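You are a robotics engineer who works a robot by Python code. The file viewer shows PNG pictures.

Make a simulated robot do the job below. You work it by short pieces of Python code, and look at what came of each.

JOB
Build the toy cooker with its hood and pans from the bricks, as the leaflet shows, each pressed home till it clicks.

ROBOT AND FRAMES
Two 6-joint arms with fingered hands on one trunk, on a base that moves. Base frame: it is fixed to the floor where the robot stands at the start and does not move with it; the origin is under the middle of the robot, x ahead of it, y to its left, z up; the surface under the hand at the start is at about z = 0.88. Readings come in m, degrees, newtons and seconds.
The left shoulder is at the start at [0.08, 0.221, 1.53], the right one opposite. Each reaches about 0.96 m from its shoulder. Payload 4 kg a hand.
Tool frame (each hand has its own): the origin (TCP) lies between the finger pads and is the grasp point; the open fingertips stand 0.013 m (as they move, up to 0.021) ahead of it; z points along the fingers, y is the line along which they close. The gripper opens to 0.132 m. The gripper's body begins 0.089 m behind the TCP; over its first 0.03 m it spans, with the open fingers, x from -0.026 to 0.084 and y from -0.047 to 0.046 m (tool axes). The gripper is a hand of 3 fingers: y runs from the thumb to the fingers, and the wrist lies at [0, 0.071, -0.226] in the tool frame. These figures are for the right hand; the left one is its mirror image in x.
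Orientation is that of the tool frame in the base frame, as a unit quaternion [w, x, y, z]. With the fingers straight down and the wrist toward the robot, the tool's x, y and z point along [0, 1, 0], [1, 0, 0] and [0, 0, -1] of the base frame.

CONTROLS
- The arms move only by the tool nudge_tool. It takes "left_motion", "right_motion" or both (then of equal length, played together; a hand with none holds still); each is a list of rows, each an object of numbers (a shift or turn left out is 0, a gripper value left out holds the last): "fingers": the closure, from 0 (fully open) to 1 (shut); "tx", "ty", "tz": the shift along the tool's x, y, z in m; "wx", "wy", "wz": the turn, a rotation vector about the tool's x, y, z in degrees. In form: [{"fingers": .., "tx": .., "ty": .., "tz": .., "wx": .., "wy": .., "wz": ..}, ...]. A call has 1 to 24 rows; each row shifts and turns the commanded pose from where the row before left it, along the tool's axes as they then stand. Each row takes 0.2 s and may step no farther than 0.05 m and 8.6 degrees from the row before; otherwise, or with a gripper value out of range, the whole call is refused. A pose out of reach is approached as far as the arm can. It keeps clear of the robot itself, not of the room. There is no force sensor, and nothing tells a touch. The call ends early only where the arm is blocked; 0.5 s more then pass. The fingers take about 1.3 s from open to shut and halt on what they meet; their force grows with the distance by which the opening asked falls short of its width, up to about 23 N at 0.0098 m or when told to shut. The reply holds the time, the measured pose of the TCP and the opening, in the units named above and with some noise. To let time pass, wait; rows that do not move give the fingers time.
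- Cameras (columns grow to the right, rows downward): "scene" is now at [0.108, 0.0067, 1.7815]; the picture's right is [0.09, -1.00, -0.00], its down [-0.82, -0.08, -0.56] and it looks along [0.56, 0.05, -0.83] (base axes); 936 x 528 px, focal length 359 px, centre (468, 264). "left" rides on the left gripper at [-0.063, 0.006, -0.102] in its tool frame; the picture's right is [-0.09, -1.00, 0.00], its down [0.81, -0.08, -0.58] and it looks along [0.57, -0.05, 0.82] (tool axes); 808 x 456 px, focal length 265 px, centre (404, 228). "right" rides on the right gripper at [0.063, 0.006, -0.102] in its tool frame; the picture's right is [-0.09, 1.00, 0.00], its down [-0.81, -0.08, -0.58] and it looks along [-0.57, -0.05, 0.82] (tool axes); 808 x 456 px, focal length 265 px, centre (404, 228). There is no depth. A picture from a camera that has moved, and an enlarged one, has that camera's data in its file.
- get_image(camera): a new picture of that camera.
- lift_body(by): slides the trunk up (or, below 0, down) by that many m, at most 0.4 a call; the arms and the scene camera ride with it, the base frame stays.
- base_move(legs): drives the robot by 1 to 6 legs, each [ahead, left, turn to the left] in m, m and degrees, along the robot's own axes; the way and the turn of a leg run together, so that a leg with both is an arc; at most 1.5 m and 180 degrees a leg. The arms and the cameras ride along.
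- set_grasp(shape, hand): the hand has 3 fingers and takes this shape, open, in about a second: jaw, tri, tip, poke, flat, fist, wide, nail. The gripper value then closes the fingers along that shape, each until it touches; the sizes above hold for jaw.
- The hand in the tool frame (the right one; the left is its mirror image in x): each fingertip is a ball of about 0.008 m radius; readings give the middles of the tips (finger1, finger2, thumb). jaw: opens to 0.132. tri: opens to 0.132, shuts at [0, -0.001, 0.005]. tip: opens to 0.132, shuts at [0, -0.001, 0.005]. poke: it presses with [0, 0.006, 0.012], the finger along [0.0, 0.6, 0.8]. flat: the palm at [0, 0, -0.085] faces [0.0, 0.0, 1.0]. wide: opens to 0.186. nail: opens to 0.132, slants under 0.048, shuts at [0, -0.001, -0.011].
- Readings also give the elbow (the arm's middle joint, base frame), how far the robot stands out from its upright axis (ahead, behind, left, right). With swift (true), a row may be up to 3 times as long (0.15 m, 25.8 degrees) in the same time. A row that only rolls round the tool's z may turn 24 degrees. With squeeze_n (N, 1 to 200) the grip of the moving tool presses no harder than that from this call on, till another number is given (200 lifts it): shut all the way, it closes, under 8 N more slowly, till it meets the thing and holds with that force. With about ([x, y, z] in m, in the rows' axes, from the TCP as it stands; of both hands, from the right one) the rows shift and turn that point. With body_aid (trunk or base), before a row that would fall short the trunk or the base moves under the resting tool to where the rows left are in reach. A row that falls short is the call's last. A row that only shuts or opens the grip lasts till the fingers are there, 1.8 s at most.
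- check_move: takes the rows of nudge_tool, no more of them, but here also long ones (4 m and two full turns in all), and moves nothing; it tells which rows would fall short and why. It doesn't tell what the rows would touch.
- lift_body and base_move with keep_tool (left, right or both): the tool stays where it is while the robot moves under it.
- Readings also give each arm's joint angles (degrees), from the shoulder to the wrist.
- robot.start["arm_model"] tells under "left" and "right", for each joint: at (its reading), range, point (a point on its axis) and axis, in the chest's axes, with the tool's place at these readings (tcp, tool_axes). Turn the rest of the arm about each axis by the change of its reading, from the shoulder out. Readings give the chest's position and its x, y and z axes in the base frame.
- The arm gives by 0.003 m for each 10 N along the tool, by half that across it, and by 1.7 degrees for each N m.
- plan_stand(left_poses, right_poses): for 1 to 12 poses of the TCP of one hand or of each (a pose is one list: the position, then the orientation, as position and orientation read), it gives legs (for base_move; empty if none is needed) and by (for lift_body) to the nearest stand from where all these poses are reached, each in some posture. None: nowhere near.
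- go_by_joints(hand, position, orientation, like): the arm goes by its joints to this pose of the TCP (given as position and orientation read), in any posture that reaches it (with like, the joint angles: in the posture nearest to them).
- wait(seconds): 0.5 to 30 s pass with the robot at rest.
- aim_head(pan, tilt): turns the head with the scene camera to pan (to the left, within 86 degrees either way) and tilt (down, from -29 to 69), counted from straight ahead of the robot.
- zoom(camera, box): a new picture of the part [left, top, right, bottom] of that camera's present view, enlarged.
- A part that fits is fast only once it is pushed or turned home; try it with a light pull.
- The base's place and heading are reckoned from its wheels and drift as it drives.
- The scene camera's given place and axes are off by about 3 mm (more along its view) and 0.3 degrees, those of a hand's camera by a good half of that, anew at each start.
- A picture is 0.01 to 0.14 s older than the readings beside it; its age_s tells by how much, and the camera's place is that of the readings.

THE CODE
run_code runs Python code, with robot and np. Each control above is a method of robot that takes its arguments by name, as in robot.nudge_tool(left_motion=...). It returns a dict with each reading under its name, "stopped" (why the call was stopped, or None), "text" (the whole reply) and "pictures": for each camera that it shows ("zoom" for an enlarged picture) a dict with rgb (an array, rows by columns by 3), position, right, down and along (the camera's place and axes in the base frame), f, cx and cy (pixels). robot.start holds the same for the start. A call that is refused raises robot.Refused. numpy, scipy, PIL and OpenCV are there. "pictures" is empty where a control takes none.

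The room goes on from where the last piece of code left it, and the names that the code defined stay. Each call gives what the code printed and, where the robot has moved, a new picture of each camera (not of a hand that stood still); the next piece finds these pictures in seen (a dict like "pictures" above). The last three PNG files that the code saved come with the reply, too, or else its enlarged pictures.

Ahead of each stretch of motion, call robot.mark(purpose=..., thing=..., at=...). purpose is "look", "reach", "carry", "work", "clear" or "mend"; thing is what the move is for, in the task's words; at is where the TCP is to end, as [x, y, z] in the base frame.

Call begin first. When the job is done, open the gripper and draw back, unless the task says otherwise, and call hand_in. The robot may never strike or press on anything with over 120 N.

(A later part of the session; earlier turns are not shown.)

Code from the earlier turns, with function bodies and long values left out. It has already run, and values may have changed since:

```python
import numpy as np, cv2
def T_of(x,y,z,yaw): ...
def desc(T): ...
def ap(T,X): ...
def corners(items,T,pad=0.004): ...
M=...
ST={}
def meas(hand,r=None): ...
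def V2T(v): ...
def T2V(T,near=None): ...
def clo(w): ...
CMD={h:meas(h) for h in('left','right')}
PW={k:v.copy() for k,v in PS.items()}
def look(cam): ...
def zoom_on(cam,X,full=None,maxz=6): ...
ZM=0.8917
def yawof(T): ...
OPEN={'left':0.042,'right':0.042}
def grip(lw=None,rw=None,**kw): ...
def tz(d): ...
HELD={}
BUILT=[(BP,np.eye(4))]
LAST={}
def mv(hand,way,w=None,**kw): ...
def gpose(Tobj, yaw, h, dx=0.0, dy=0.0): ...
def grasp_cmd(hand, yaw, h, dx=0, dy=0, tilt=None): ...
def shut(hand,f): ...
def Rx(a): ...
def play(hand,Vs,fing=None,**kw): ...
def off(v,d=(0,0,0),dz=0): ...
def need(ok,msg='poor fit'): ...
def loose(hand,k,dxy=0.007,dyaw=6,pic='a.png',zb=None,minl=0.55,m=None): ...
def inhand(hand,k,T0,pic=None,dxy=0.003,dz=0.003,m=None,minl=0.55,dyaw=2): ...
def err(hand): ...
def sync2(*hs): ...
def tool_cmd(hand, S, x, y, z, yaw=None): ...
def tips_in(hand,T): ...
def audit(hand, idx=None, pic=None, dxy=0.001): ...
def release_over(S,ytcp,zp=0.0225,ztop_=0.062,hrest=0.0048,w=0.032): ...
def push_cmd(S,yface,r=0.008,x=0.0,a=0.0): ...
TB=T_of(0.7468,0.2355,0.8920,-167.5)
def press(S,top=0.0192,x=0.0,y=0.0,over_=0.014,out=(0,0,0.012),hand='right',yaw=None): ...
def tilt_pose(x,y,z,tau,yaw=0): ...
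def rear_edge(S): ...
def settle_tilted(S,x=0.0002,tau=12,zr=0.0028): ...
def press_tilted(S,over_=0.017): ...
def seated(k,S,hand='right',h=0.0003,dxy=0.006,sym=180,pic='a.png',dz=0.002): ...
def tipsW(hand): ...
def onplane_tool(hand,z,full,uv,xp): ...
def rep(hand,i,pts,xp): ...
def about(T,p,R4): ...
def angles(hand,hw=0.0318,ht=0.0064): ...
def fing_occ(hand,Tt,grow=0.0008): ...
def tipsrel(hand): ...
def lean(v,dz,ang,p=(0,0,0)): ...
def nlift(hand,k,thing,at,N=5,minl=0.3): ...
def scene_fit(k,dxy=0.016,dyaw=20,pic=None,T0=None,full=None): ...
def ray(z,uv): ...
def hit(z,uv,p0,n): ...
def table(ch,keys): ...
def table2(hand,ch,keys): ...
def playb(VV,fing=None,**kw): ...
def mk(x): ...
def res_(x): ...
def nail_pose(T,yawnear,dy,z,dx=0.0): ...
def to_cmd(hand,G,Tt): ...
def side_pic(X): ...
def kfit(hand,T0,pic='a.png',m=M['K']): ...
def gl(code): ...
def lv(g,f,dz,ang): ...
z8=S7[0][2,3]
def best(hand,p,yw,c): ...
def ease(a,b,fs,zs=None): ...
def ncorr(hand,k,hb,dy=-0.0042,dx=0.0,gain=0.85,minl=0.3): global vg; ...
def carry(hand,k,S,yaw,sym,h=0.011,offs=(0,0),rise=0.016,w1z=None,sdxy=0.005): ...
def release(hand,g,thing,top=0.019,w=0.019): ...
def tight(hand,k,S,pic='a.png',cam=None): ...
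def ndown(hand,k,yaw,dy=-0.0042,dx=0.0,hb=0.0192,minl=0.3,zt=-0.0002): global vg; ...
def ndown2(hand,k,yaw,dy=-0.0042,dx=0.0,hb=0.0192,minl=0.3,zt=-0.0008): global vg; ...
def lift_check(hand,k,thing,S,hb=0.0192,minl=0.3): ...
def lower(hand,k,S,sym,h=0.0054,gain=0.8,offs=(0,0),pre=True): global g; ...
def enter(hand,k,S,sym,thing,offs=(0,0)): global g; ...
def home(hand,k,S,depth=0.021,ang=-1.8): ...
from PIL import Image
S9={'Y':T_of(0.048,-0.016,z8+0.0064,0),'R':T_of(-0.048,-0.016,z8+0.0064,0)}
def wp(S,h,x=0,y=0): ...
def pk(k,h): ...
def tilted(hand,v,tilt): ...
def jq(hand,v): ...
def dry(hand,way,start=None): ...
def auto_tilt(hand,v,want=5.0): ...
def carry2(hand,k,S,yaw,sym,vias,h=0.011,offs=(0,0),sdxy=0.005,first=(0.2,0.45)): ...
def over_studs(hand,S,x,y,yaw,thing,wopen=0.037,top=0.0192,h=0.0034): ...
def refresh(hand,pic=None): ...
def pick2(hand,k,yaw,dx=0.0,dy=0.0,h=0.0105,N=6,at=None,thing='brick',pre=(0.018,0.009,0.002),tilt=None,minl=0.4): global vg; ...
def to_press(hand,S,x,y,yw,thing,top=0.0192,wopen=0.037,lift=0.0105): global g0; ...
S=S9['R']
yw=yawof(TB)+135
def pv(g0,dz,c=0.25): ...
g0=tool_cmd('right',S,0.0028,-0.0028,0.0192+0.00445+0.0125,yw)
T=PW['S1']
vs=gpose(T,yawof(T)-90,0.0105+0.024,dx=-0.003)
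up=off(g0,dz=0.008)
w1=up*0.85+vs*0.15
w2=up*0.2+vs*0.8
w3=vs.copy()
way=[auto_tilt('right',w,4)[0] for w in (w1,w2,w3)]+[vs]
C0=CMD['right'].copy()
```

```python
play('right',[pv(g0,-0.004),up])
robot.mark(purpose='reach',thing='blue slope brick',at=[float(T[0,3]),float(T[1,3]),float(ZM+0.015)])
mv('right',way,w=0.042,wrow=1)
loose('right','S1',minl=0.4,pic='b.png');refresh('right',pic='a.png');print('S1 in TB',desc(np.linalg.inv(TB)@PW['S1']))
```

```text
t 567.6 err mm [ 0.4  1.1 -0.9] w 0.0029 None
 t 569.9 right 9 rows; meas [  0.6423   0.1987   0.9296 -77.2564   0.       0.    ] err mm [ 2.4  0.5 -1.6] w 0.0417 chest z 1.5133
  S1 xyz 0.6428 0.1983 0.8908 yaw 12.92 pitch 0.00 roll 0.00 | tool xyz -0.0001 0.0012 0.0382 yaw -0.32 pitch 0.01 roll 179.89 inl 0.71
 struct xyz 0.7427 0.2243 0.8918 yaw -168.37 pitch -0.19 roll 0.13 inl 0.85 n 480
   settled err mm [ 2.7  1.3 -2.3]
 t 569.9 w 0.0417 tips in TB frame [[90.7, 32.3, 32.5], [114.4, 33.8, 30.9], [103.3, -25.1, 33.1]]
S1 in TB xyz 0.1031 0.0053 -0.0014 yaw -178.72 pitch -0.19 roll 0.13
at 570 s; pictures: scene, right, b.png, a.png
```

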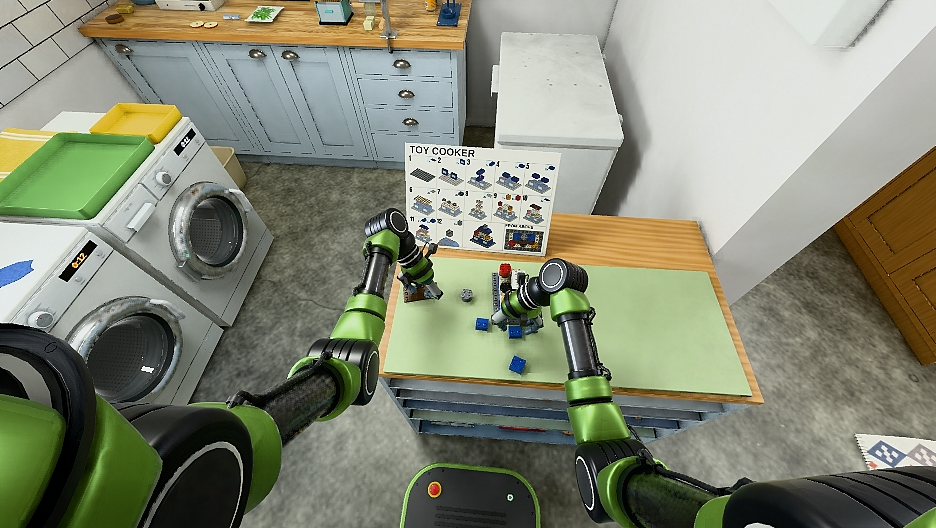

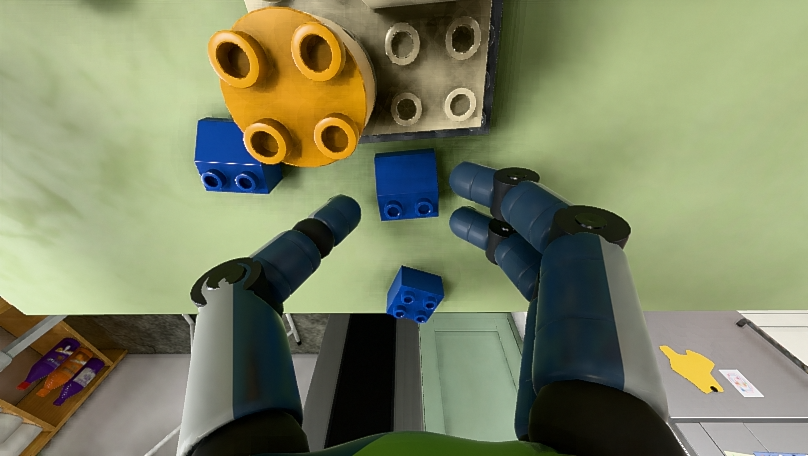

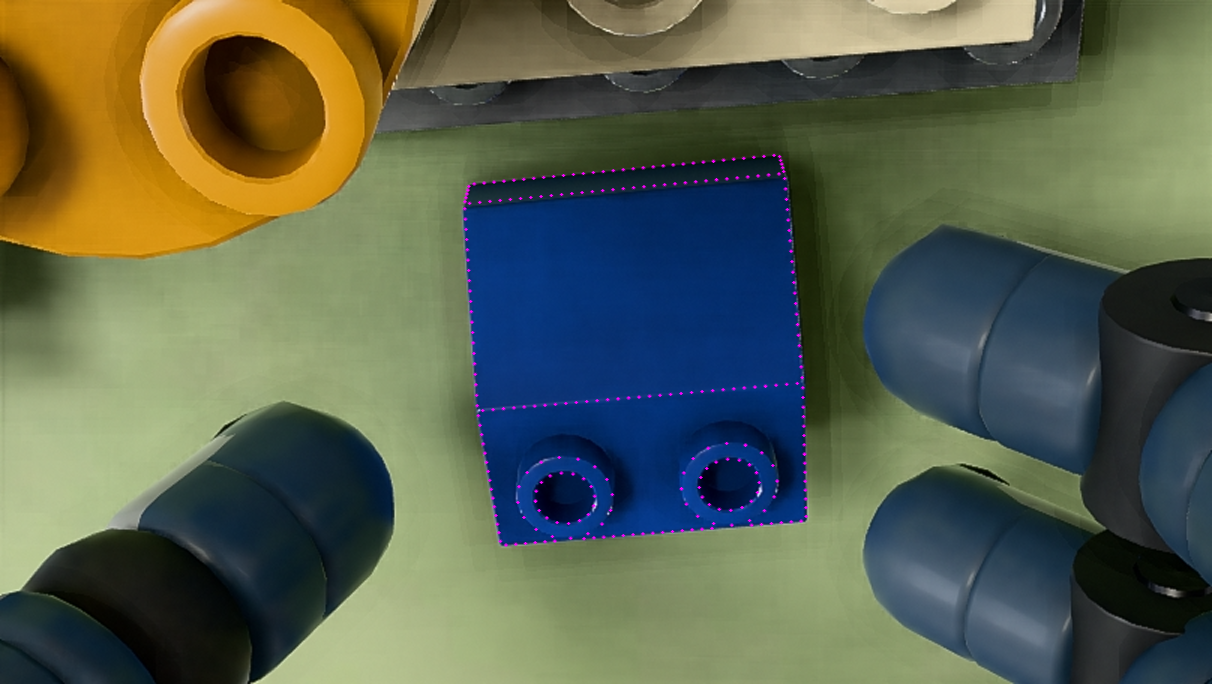

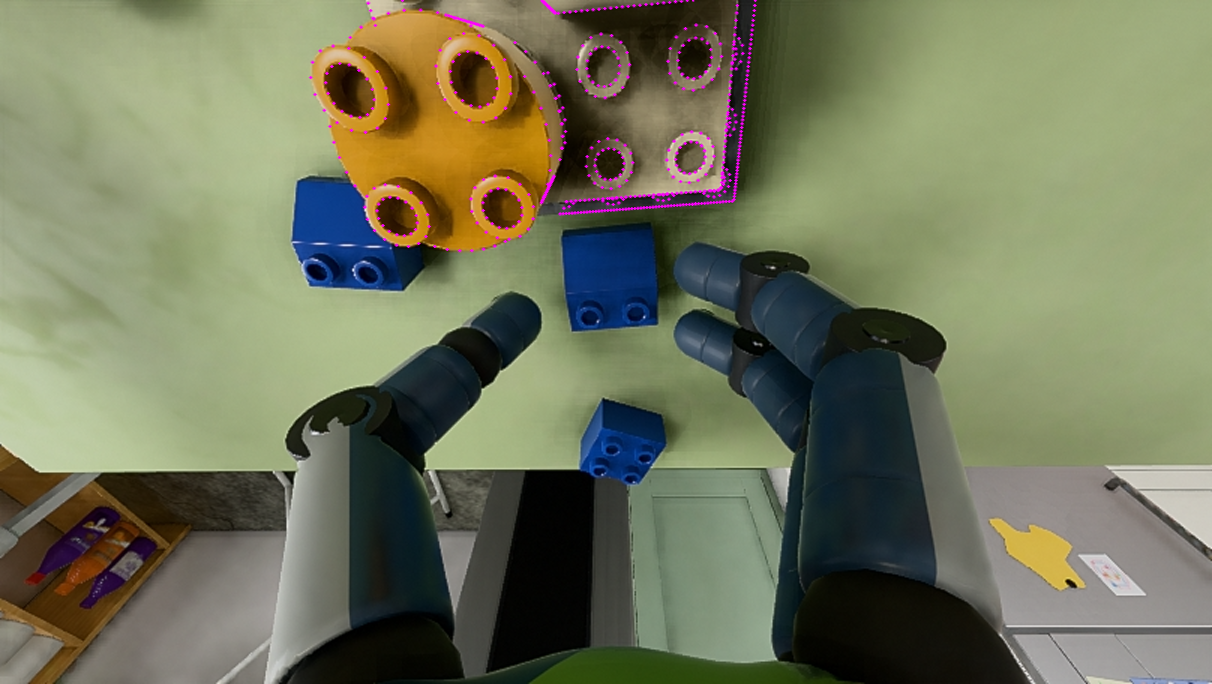

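```python
m=M['S'];print({k:(np.shape(v)) for k,v in m.items()})
for k,v in m.items():
    if isinstance(v,np.ndarray) and v.ndim==2 and v.shape[1]==3 and len(v)>50: print(k,v.min(0).round(4),v.max(0).round(4), np.unique(v[np.abs(v[:,0]-v[:,0].max())<1e-5][:,2].round(4))[-3:])
T=loose('right','S1',minl=0.4,pic=None,dxy=0.002,dyaw=2)
vg=grasp_cmd('right',yawof(T)-90,0.0098,dx=-0.0018,dy=0.0003)
play('right',[off(vg,dz=0.016),off(vg,dz=0.008),off(vg,dz=0.002),vg])
T=inhand('right','S1',T,pic='a.png',dxy=0.002,dz=0.002,minl=0.3);err('right');tipsrel('right')
```

```text
{'kind': (), 'nx': (), 'ny': (), 'h': ()}
  S1 xyz 0.6428 0.1983 0.8909 yaw 12.95 pitch 0.00 roll 0.00 | tool xyz -0.0000 0.0012 0.0381 yaw -0.36 pitch 0.01 roll 179.89 inl 0.71
 t 571.1 err mm [ 2.   1.4 -0.7] w 0.0417 None
 world xyz 0.6431 0.1977 0.8917 yaw 12.83 pitch 1.02 roll -0.26 | tool xyz 0.0027 0.0007 0.0158 yaw 0.16 pitch -1.03 roll 179.65 inl 0.68 [[11.9, 28.2, 4.2], [-11.8, 29.3, 5.7], [0.3, -29.4, 3.8]]
   settled err mm [ 1.9  1.4 -0.4]
   tips from part origin, tool axes, height mm [[9.2, 27.5, 11.6], [-14.5, 28.6, 10.1], [-2.4, -30.1, 12.0]]
at 571 s; pictures: scene, right, a.png
```

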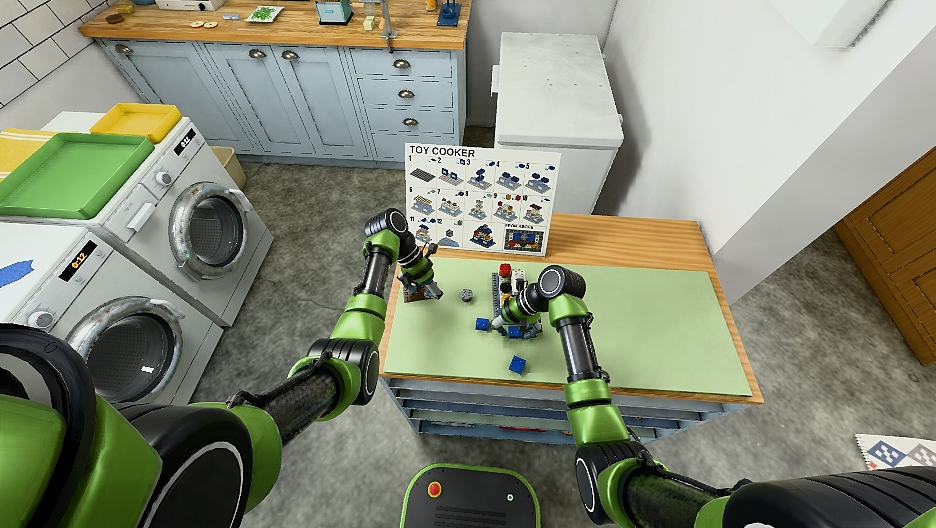

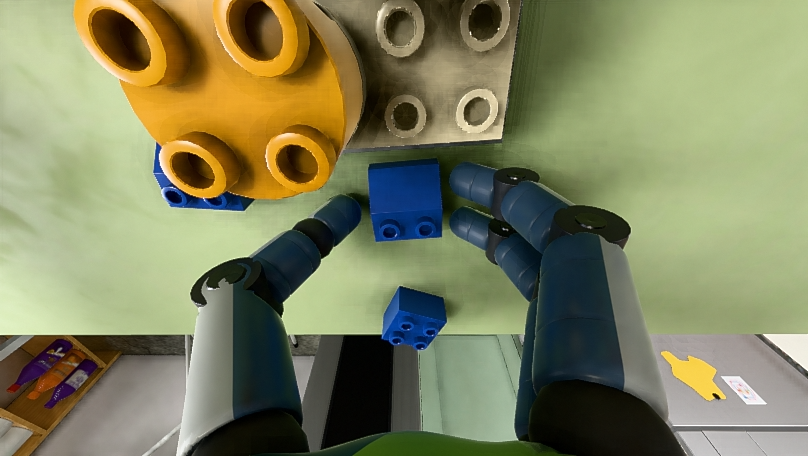

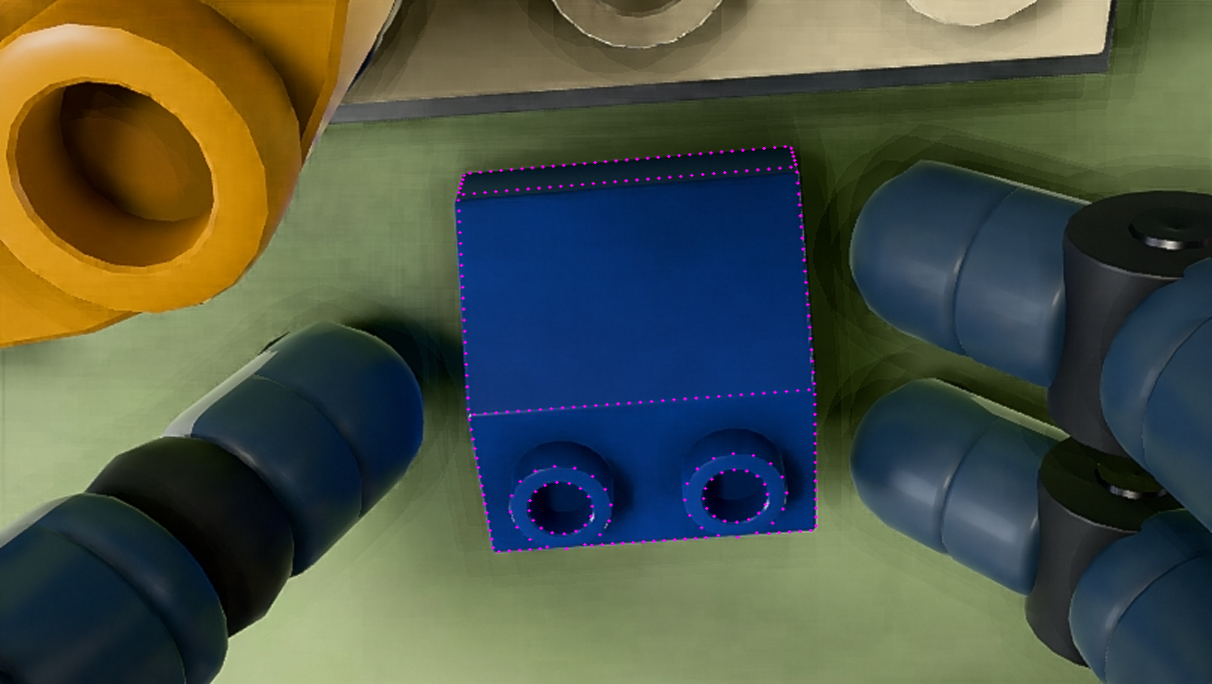

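```python
vg=off(vg,CMD['right'][:3,:3]@np.array([0.0008,0.0005,0.0012]))
play('right',[vg]);shut('right',6)
T=inhand('right','S1',LAST['T'],pic='b.png',dxy=0.003,dz=0.002,minl=0.3,dyaw=4);err('right');tipsrel('right')
```

```text
t 571.5 err mm [ 0.9  1.7 -0. ] w 0.0418 None
 t 572.8 w 0.028 tips [[0.0117, 0.0217, 0.005], [-0.0119, 0.021, 0.0048], [-0.0005, -0.0238, 0.0037]] gap 0.0282 None
 world xyz 0.6417 0.2004 0.8914 yaw 13.62 pitch 0.90 roll -0.37 | tool xyz 0.0025 -0.0007 0.0149 yaw -0.57 pitch -0.94 roll 179.62 inl 0.67 [[11.7, 21.7, 5.0], [-11.9, 21.0, 4.8], [-0.5, -23.8, 3.7]]
   settled err mm [ 0.1  3.1 -0.5]
   tips from part origin, tool axes, height mm [[9.2, 22.4, 9.9], [-14.4, 21.7, 10.1], [-3.0, -23.1, 11.2]]
at 573 s; pictures: scene, right, b.png
```

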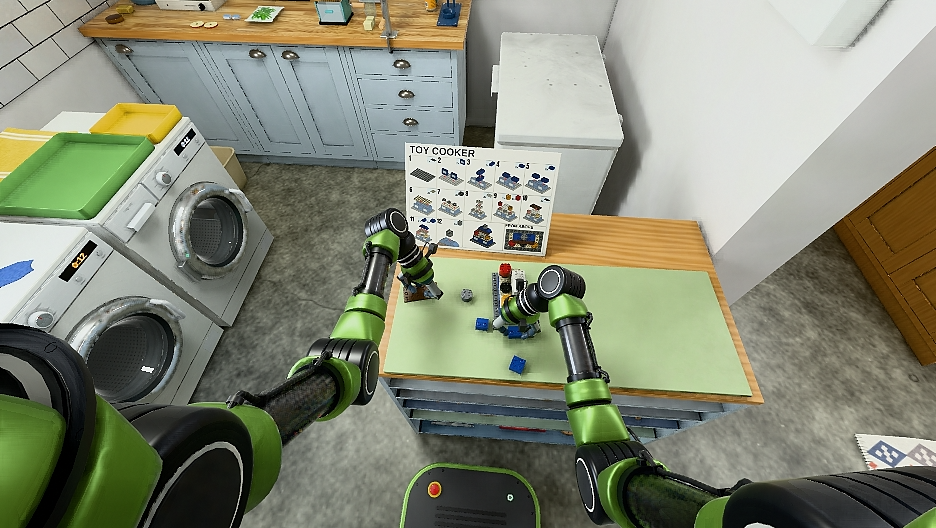

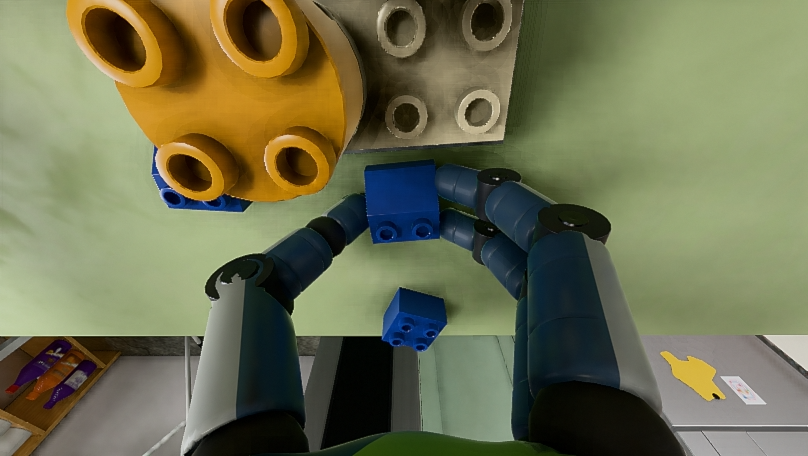

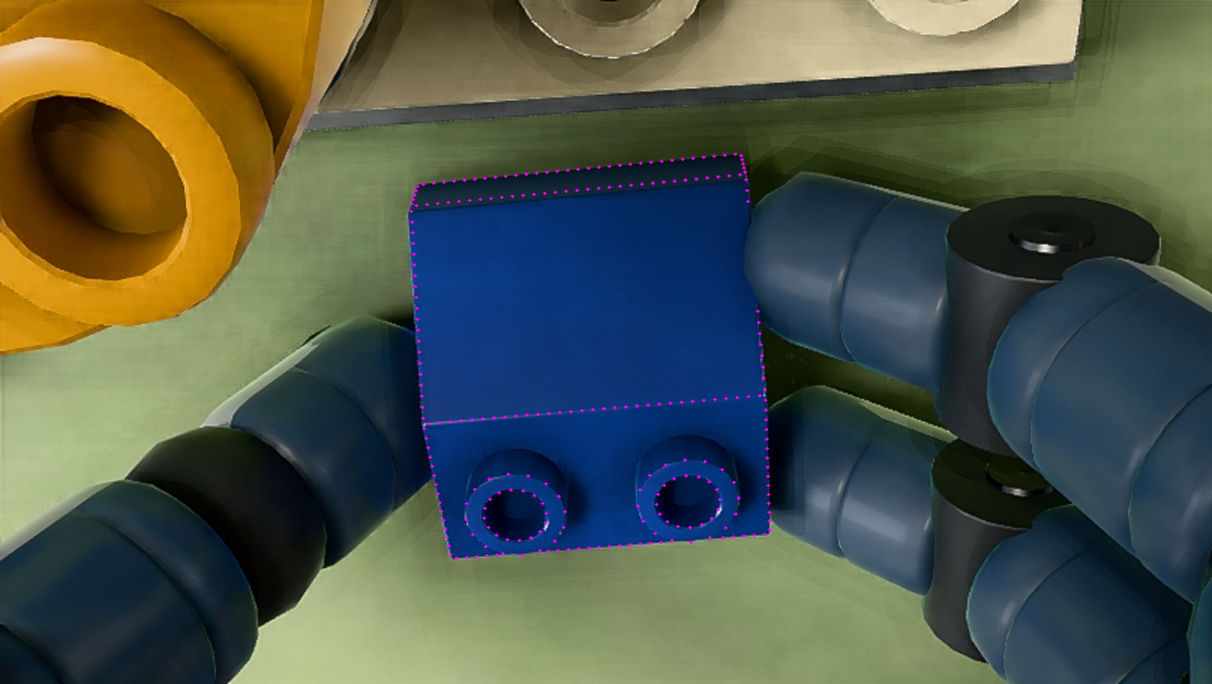

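```python
SS={'S1':T_of(-0.032,0.016,z8+0.0448,180),'S2':T_of(0.032,0.016,z8+0.0448,0)}
robot.mark(purpose='carry',thing='blue slope brick',at=[float(x) for x in wp(SS['S1'],0.015)])
play('right',[off(vg,dz=0.003),off(vg,dz=0.009)])
T=inhand('right','S1',tz(0.008)@LAST['T'],pic='a.png',dxy=0.003,dz=0.004,minl=0.3);err('right');tipsrel('right')
```

```text
t 573.7 err mm [-0.7  0.6 -0.1] w 0.0283 None
 world xyz 0.6409 0.1976 0.9004 yaw 13.76 pitch 0.90 roll -0.19 | tool xyz 0.0025 -0.0008 0.0150 yaw -0.59 pitch -0.99 roll 179.75 inl 0.75 [[11.7, 21.7, 5.0], [-11.9, 21.0, 4.8], [-0.5, -23.8, 3.7]]
   settled err mm [-0.8  0.2 -0.4]
   tips from part origin, tool axes, height mm [[9.2, 22.5, 10.0], [-14.4, 21.8, 10.2], [-3.0, -23.0, 11.3]]
at 574 s; pictures: scene, right, a.png
```

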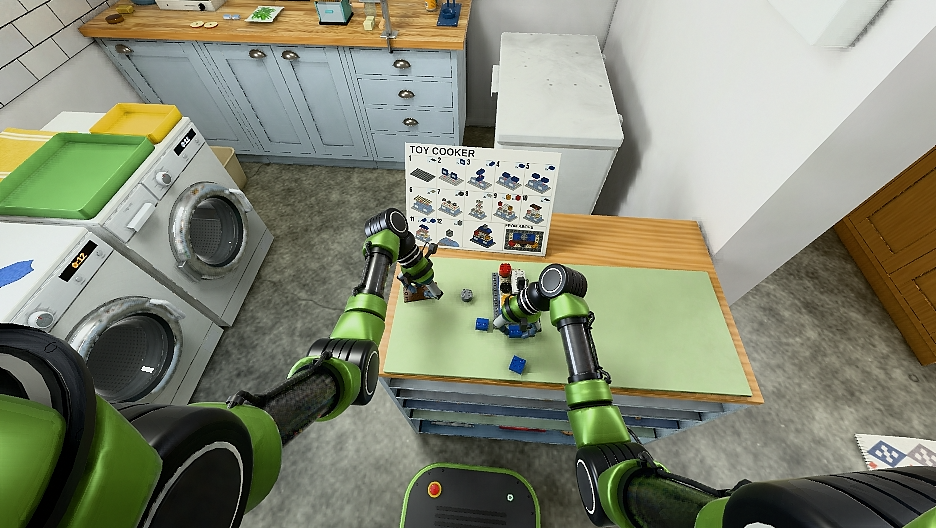

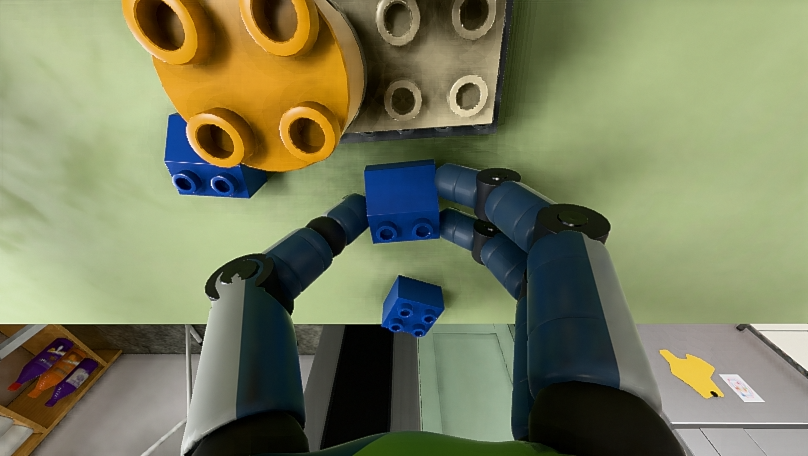

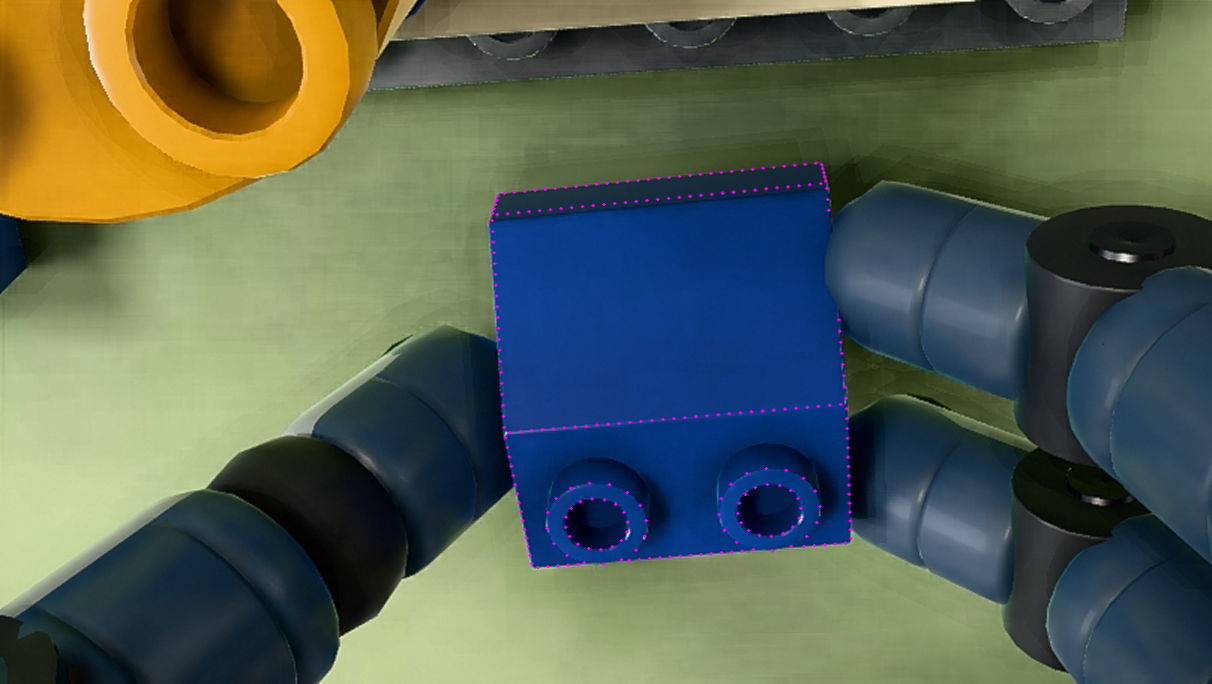

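```python
v0=T2V(CMD['right'],-78)
def tbv(u,v,z,yaw): p=ap(TB,np.array([[u,v,0]]))[0];return np.array([p[0],p[1],z,yaw,0,0])
mv('right',[tbv(0.106,0.06,0.925,-77),tbv(0.085,0.125,0.93,-77.5),tbv(0.035,0.155,0.93,-78)])
T=inhand('right','S1',meas('right')@HELD['right'],pic=None,dxy=0.003,dz=0.002,minl=0.3)
T=loose('left','Br',pic='b.png',minl=0.4,dxy=0.003,dyaw=2)
PG=np.array([[0,-0.008,0.0064]])
def gp(hand): return ap(HELD[hand],PG)[0]
robot.mark(purpose='reach',thing='brown 3x6 plate',at=[float(x) for x in ap(T,PG)[0]])
vg=grasp_cmd('left',yawof(T)+135,0.0064+0.0055-0.005,dx=0.00566,dy=-0.00986,tilt=Rx(-2))
v0=T2V(CMD['left'],67);d=vg[:2]-v0[:2];vg[:2]-=d*min(0.25,0.001/np.linalg.norm(d))
play('left',[off(vg,dz=0.004),vg])
T=inhand('left','Br',T,pic='a.png',dxy=0.003,dz=0.002,minl=0.4);err('left');print('grip point in tool mm',(gp('left')*1000).round(1))
```

```text
t 575.7 right 6 rows; meas [  0.7395   0.0653   0.9312 -78.1799   0.0904   0.2397] err mm [-0.2 -0.1  1.2] w 0.0283 chest z 1.5133
 world xyz 0.7423 0.0668 0.9174 yaw 12.20 pitch 1.00 roll 0.39 | tool xyz 0.0025 -0.0009 0.0151 yaw -0.46 pitch -1.02 roll -179.92 inl 0.73 [[11.7, 21.7, 5.0], [-11.9, 21.0, 4.8], [-0.5, -23.8, 3.7]]
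  Br xyz 0.7098 0.4698 0.8922 yaw -68.07 pitch 0.00 roll 0.00 | tool xyz -0.0056 0.0128 0.0232 yaw -134.72 pitch -0.11 roll 179.82 inl 0.87
 t 576.5 err mm [ 1.1 -0.4  1.4] w 0.0186 None
 world xyz 0.7099 0.4700 0.8925 yaw -68.20 pitch 0.10 roll -0.41 | tool xyz -0.0044 0.0108 0.0124 yaw -135.23 pitch 1.05 roll 178.17 inl 0.85 [[-12.3, 16.7, -10.6], [12.2, 17.9, -10.6], [0.5, -17.9, -11.9]]
   settled err mm [ 1.2 -0.2  2.3]
grip point in tool mm [1.2 5.4 5.8]
at 577 s; pictures: scene, right, left, b.png, a.png
```

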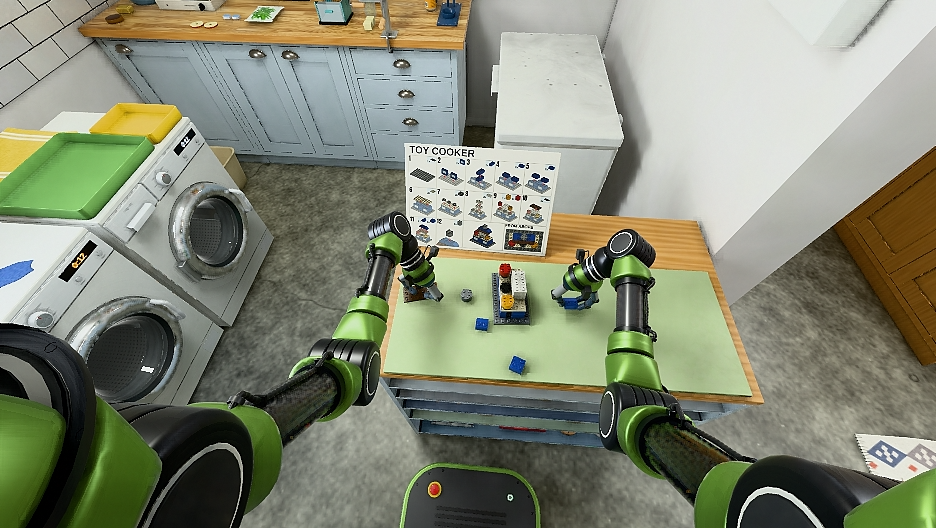

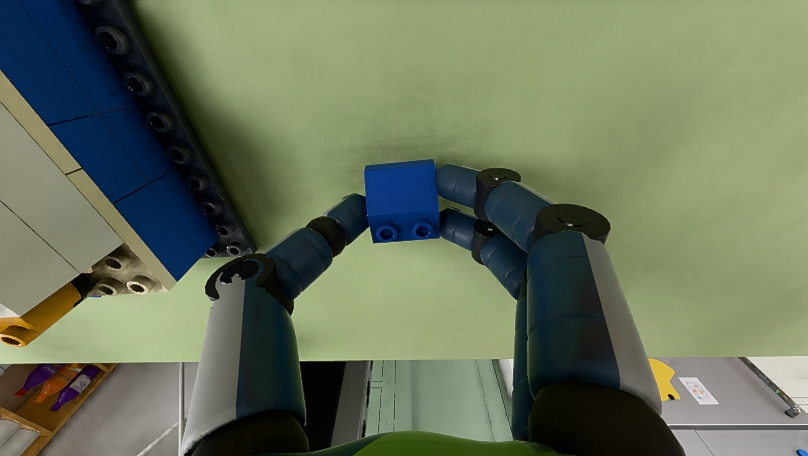

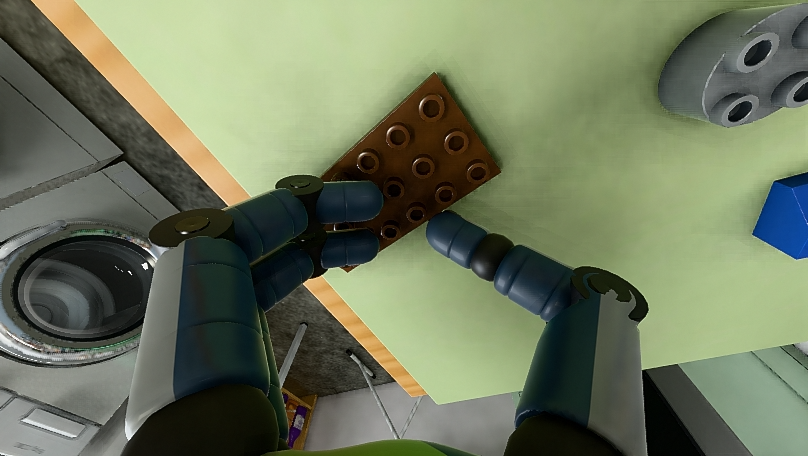

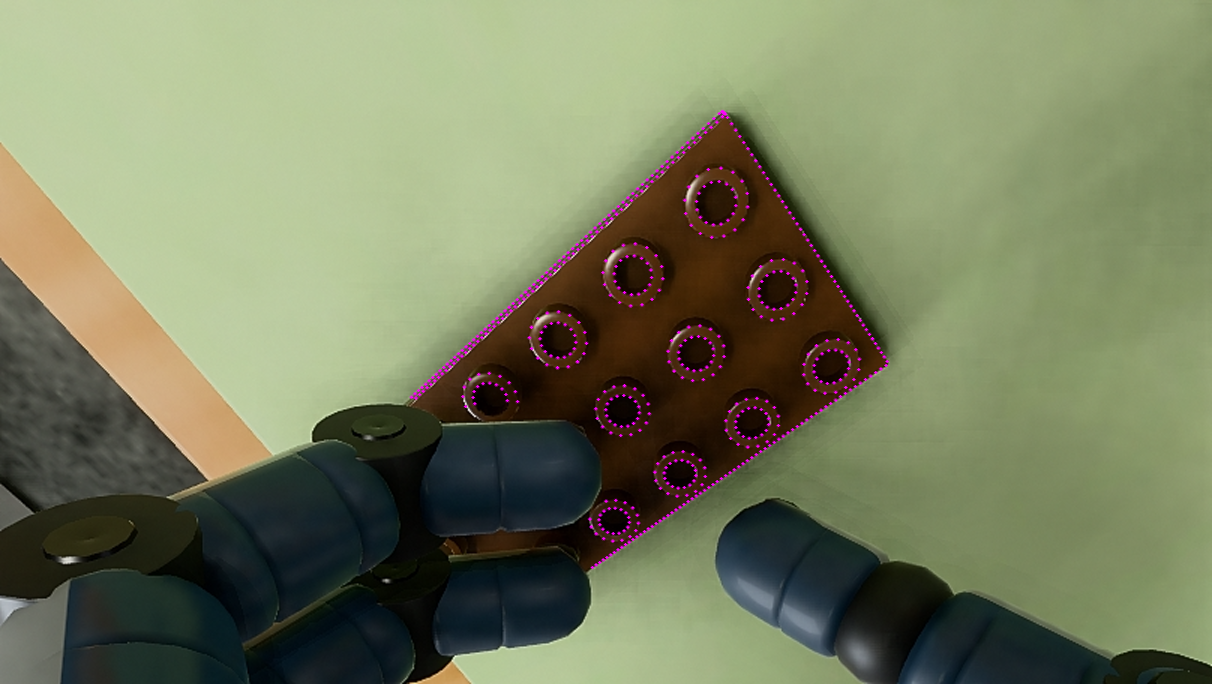

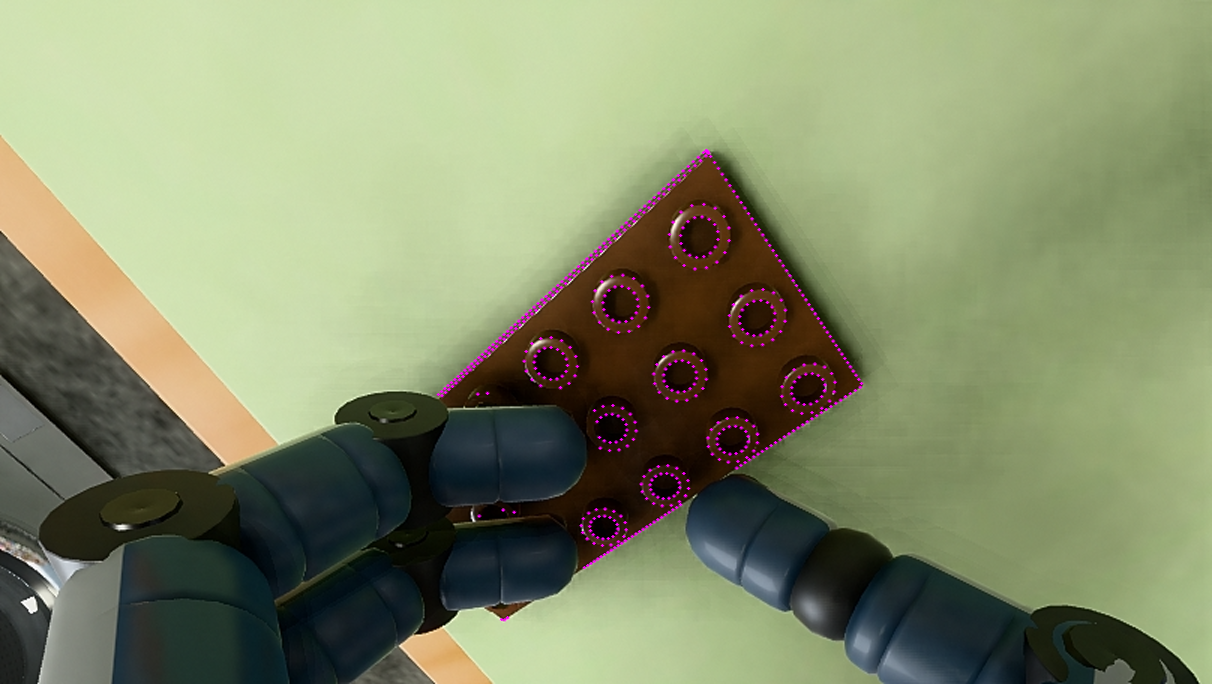

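```python
e=gp('left')-np.array([0,0.0042,-0.0009])
vg=off(vg,CMD['left'][:3,:3]@(e*np.array([0.85,0.85,1.0])))
play('left',[off(vg,dz=0.004),vg])
T=inhand('left','Br',LAST['T'],pic='a.png',dxy=0.002,dz=0.002,minl=0.4);err('left');print('grip point in tool mm',(gp('left')*1000).round(1))
```

```text
t 578.0 err mm [-0.  -2.2  1.7] w 0.0196 None
 world xyz 0.7104 0.4698 0.8915 yaw -68.08 pitch 0.09 roll -0.40 | tool xyz -0.0054 0.0116 0.0062 yaw -135.20 pitch 1.05 roll 178.23 inl 0.84 [[-12.3, 16.7, -10.6], [12.2, 17.9, -10.6], [0.5, -17.9, -11.9]]
   settled err mm [ 1.  -2.2  1.7]
grip point in tool mm [ 0.2  6.1 -0.4]
at 578 s; pictures: scene, left, a.png
```

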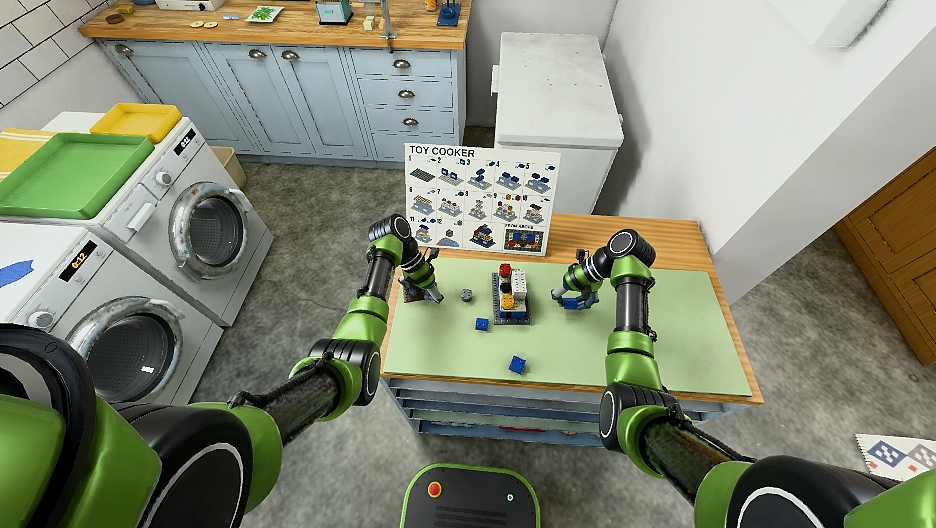

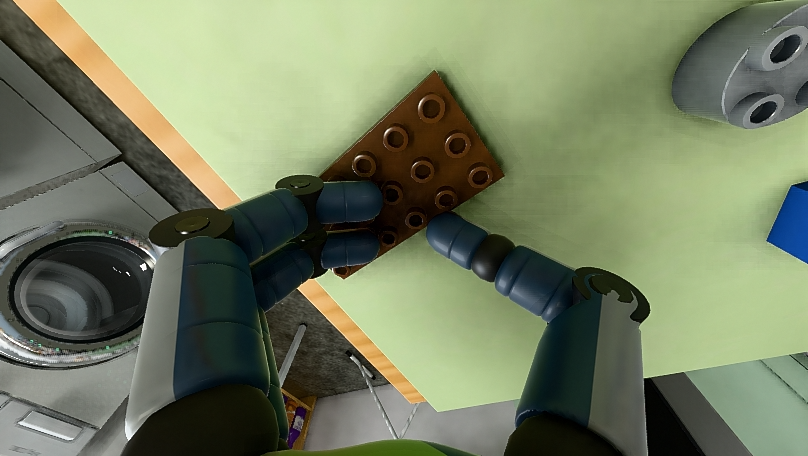

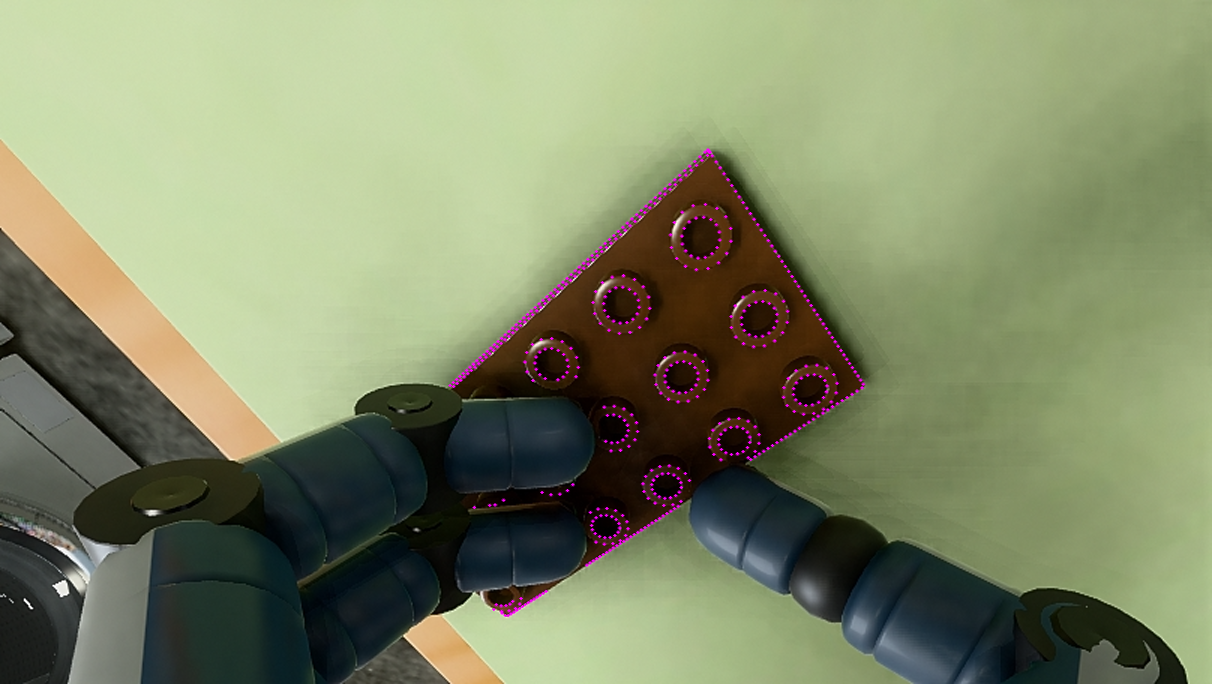

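```python
shut('left',5)
T=inhand('left','Br',LAST['T'],pic='a.png',dxy=0.002,dz=0.002,minl=0.4);err('left');print('grip point in tool mm',(gp('left')*1000).round(1))
def tips_part(hand): 
    t=ap(np.linalg.inv(HELD[hand]),np.array(ST[hand+'_fingertips']));return t
print((tips_part('left')*1000).round(1))
```

```text
t 578.8 w 0.0143 tips [[-0.0116, 0.0152, -0.0104], [0.012, 0.0137, -0.0107], [-0.0004, -0.0139, -0.0148]] gap 0.0113 None
 world xyz 0.7098 0.4682 0.8915 yaw -68.10 pitch 0.05 roll -0.34 | tool xyz -0.0053 0.0101 0.0060 yaw -135.20 pitch 1.10 roll 178.30 inl 0.85 [[-11.6, 15.2, -10.4], [12.0, 13.7, -10.7], [-0.4, -13.9, -14.8]]
   settled err mm [ 1.2 -2.4  1.6]
grip point in tool mm [ 0.3  4.6 -0.6]
[[  1.2   7.6  16.6]
 [-14.5 -10.1  16.7]
 [ 13.8 -21.   19.9]]
at 579 s; pictures: scene, left, a.png
```

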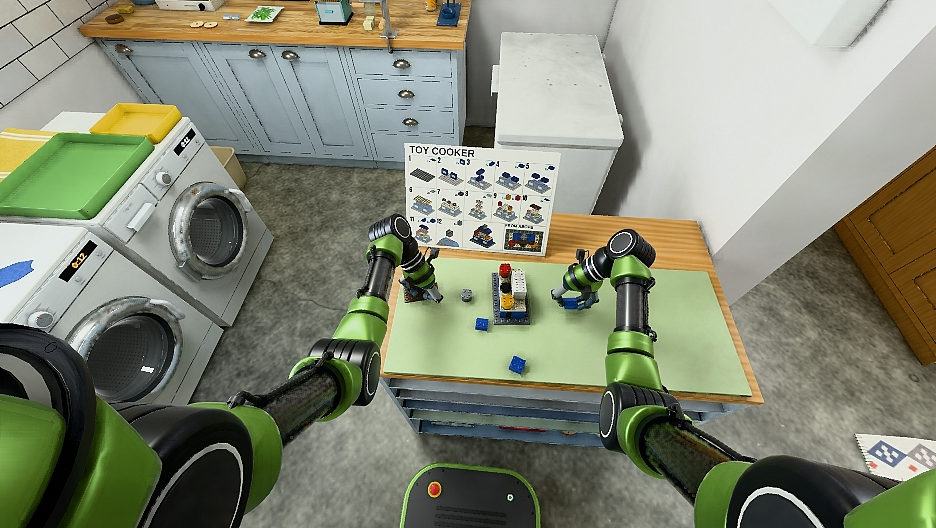

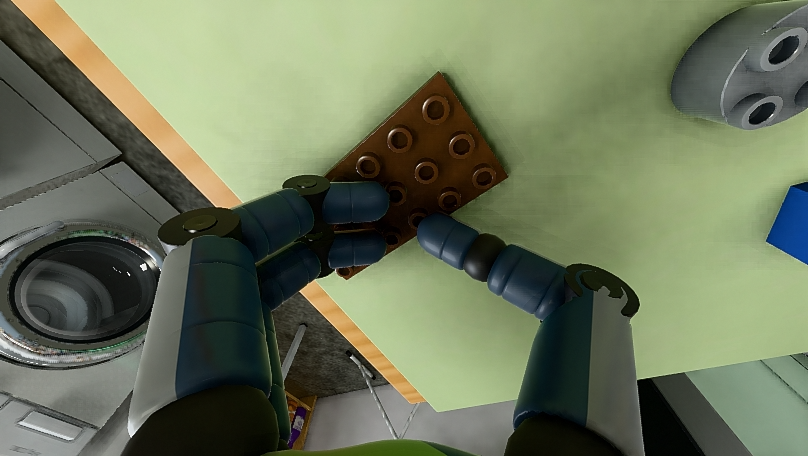

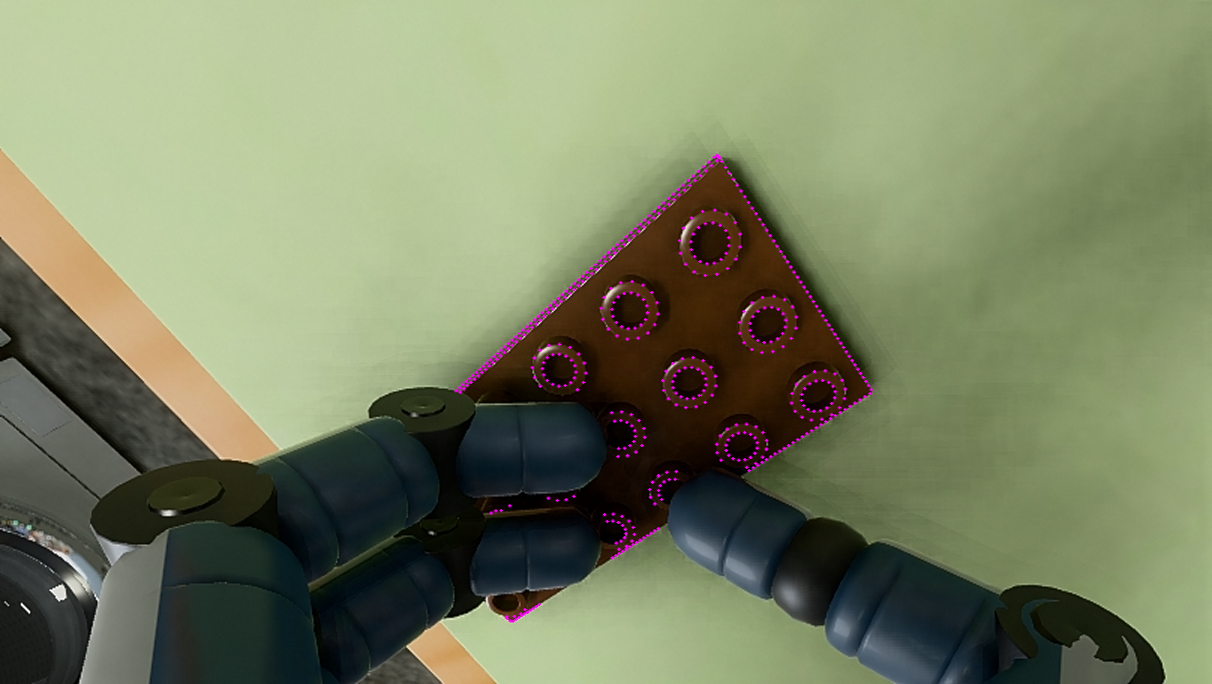

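```python
print(robot.check_move(left_motion=[{'tz':0.0}])['text'])
full=look('left');print(ap(full['tool'],np.array(ST['left_fingertips'])).round(4))
z=robot.zoom(camera='left',box=[350,180,485,256])['pictures']['zoom']['rgb'];Image.fromarray((255*(z/255.)**0.6).astype(np.uint8)).save('a.png')
p=zoom_on('scene',corners(M['Br'],LAST['T'],0.01),look('scene'));Image.fromarray((255*(p['rgb']/255.)**0.7).astype(np.uint8)).save('c.png')
```

```text
every row is in reach
left fingertips at the last pose, as now bent (base frame): [[0.717, 0.47, 0.909], [0.694, 0.479, 0.909], [0.694, 0.448, 0.911]]
[[0.7175 0.4699 0.9081]
 [0.6952 0.4778 0.9083]
 [0.6956 0.4475 0.9116]]
at 579 s; pictures: scene, a.png, c.png
```

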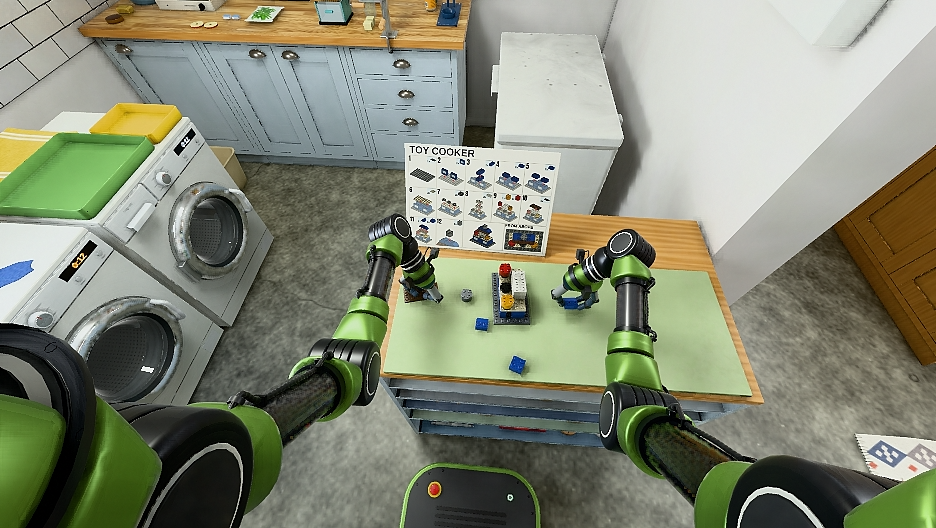

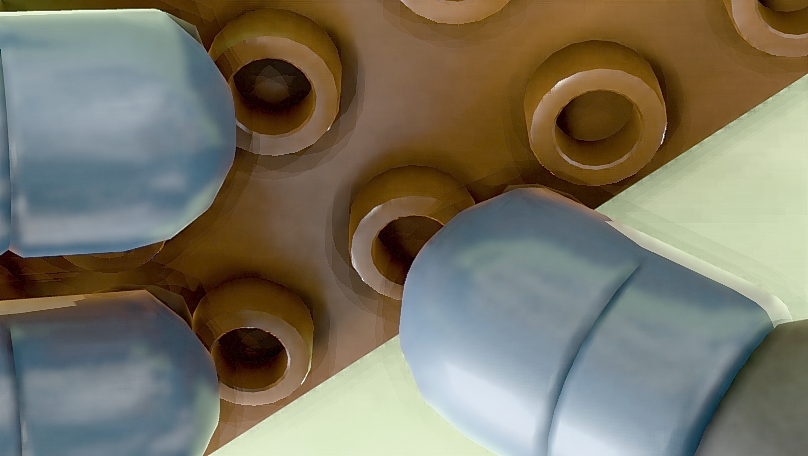

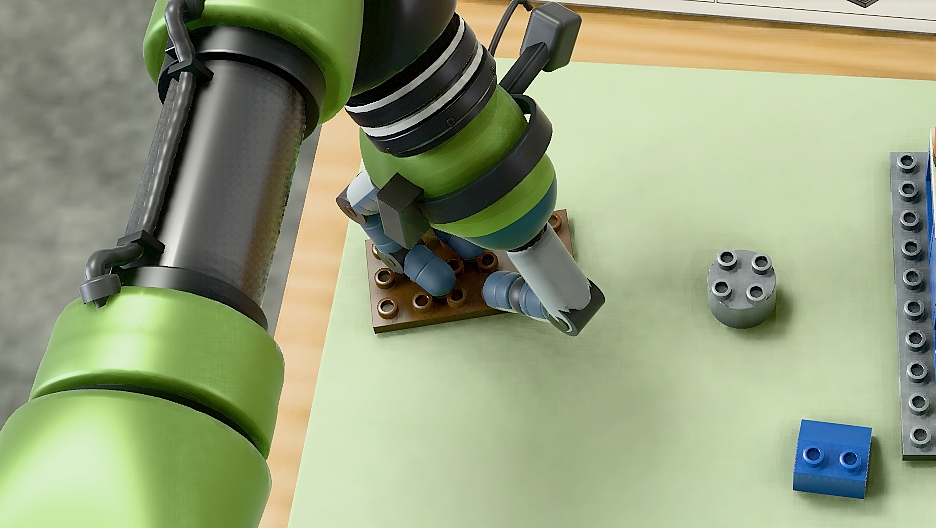

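```python
robot.mark(purpose='reach',thing='brown 3x6 plate',at=[float(vg[0]),float(vg[1]),float(vg[2]-0.002)])
va=lean(vg,-0.0022,-3.0,p=(0,0.009,0))
play('left',[lean(vg,-0.001,-1.5,p=(0,0.009,0)),va])
T=inhand('left','Br',LAST['T'],pic='a.png',dxy=0.002,dz=0.002,minl=0.4);err('left');print('grip point in tool mm',(gp('left')*1000).round(1));print((tips_part('left')*1000).round(1))
print(robot.check_move(left_motion=[{'tz':0.0}])['text'])
```

```text
t 579.6 err mm [ 0.3 -2.5  4.2] w 0.0144 None
 world xyz 0.7088 0.4679 0.8920 yaw -68.18 pitch -0.04 roll -0.42 | tool xyz -0.0053 0.0096 0.0065 yaw -135.32 pitch 3.18 roll 176.21 inl 0.81 [[-11.6, 15.2, -10.4], [12.0, 13.7, -10.7], [-0.4, -13.9, -14.8]]
   settled err mm [ 0.3 -2.5  4.8]
grip point in tool mm [ 0.3  4.5 -0.4]
[[  1.5   7.3  17.4]
 [-14.2 -10.4  17.4]
 [ 14.2 -21.4  19.2]]
every row is in reach
left fingertips at the last pose, as now bent (base frame): [[0.717, 0.47, 0.907], [0.694, 0.478, 0.907], [0.694, 0.448, 0.908]]
at 580 s; pictures: scene, a.png
```

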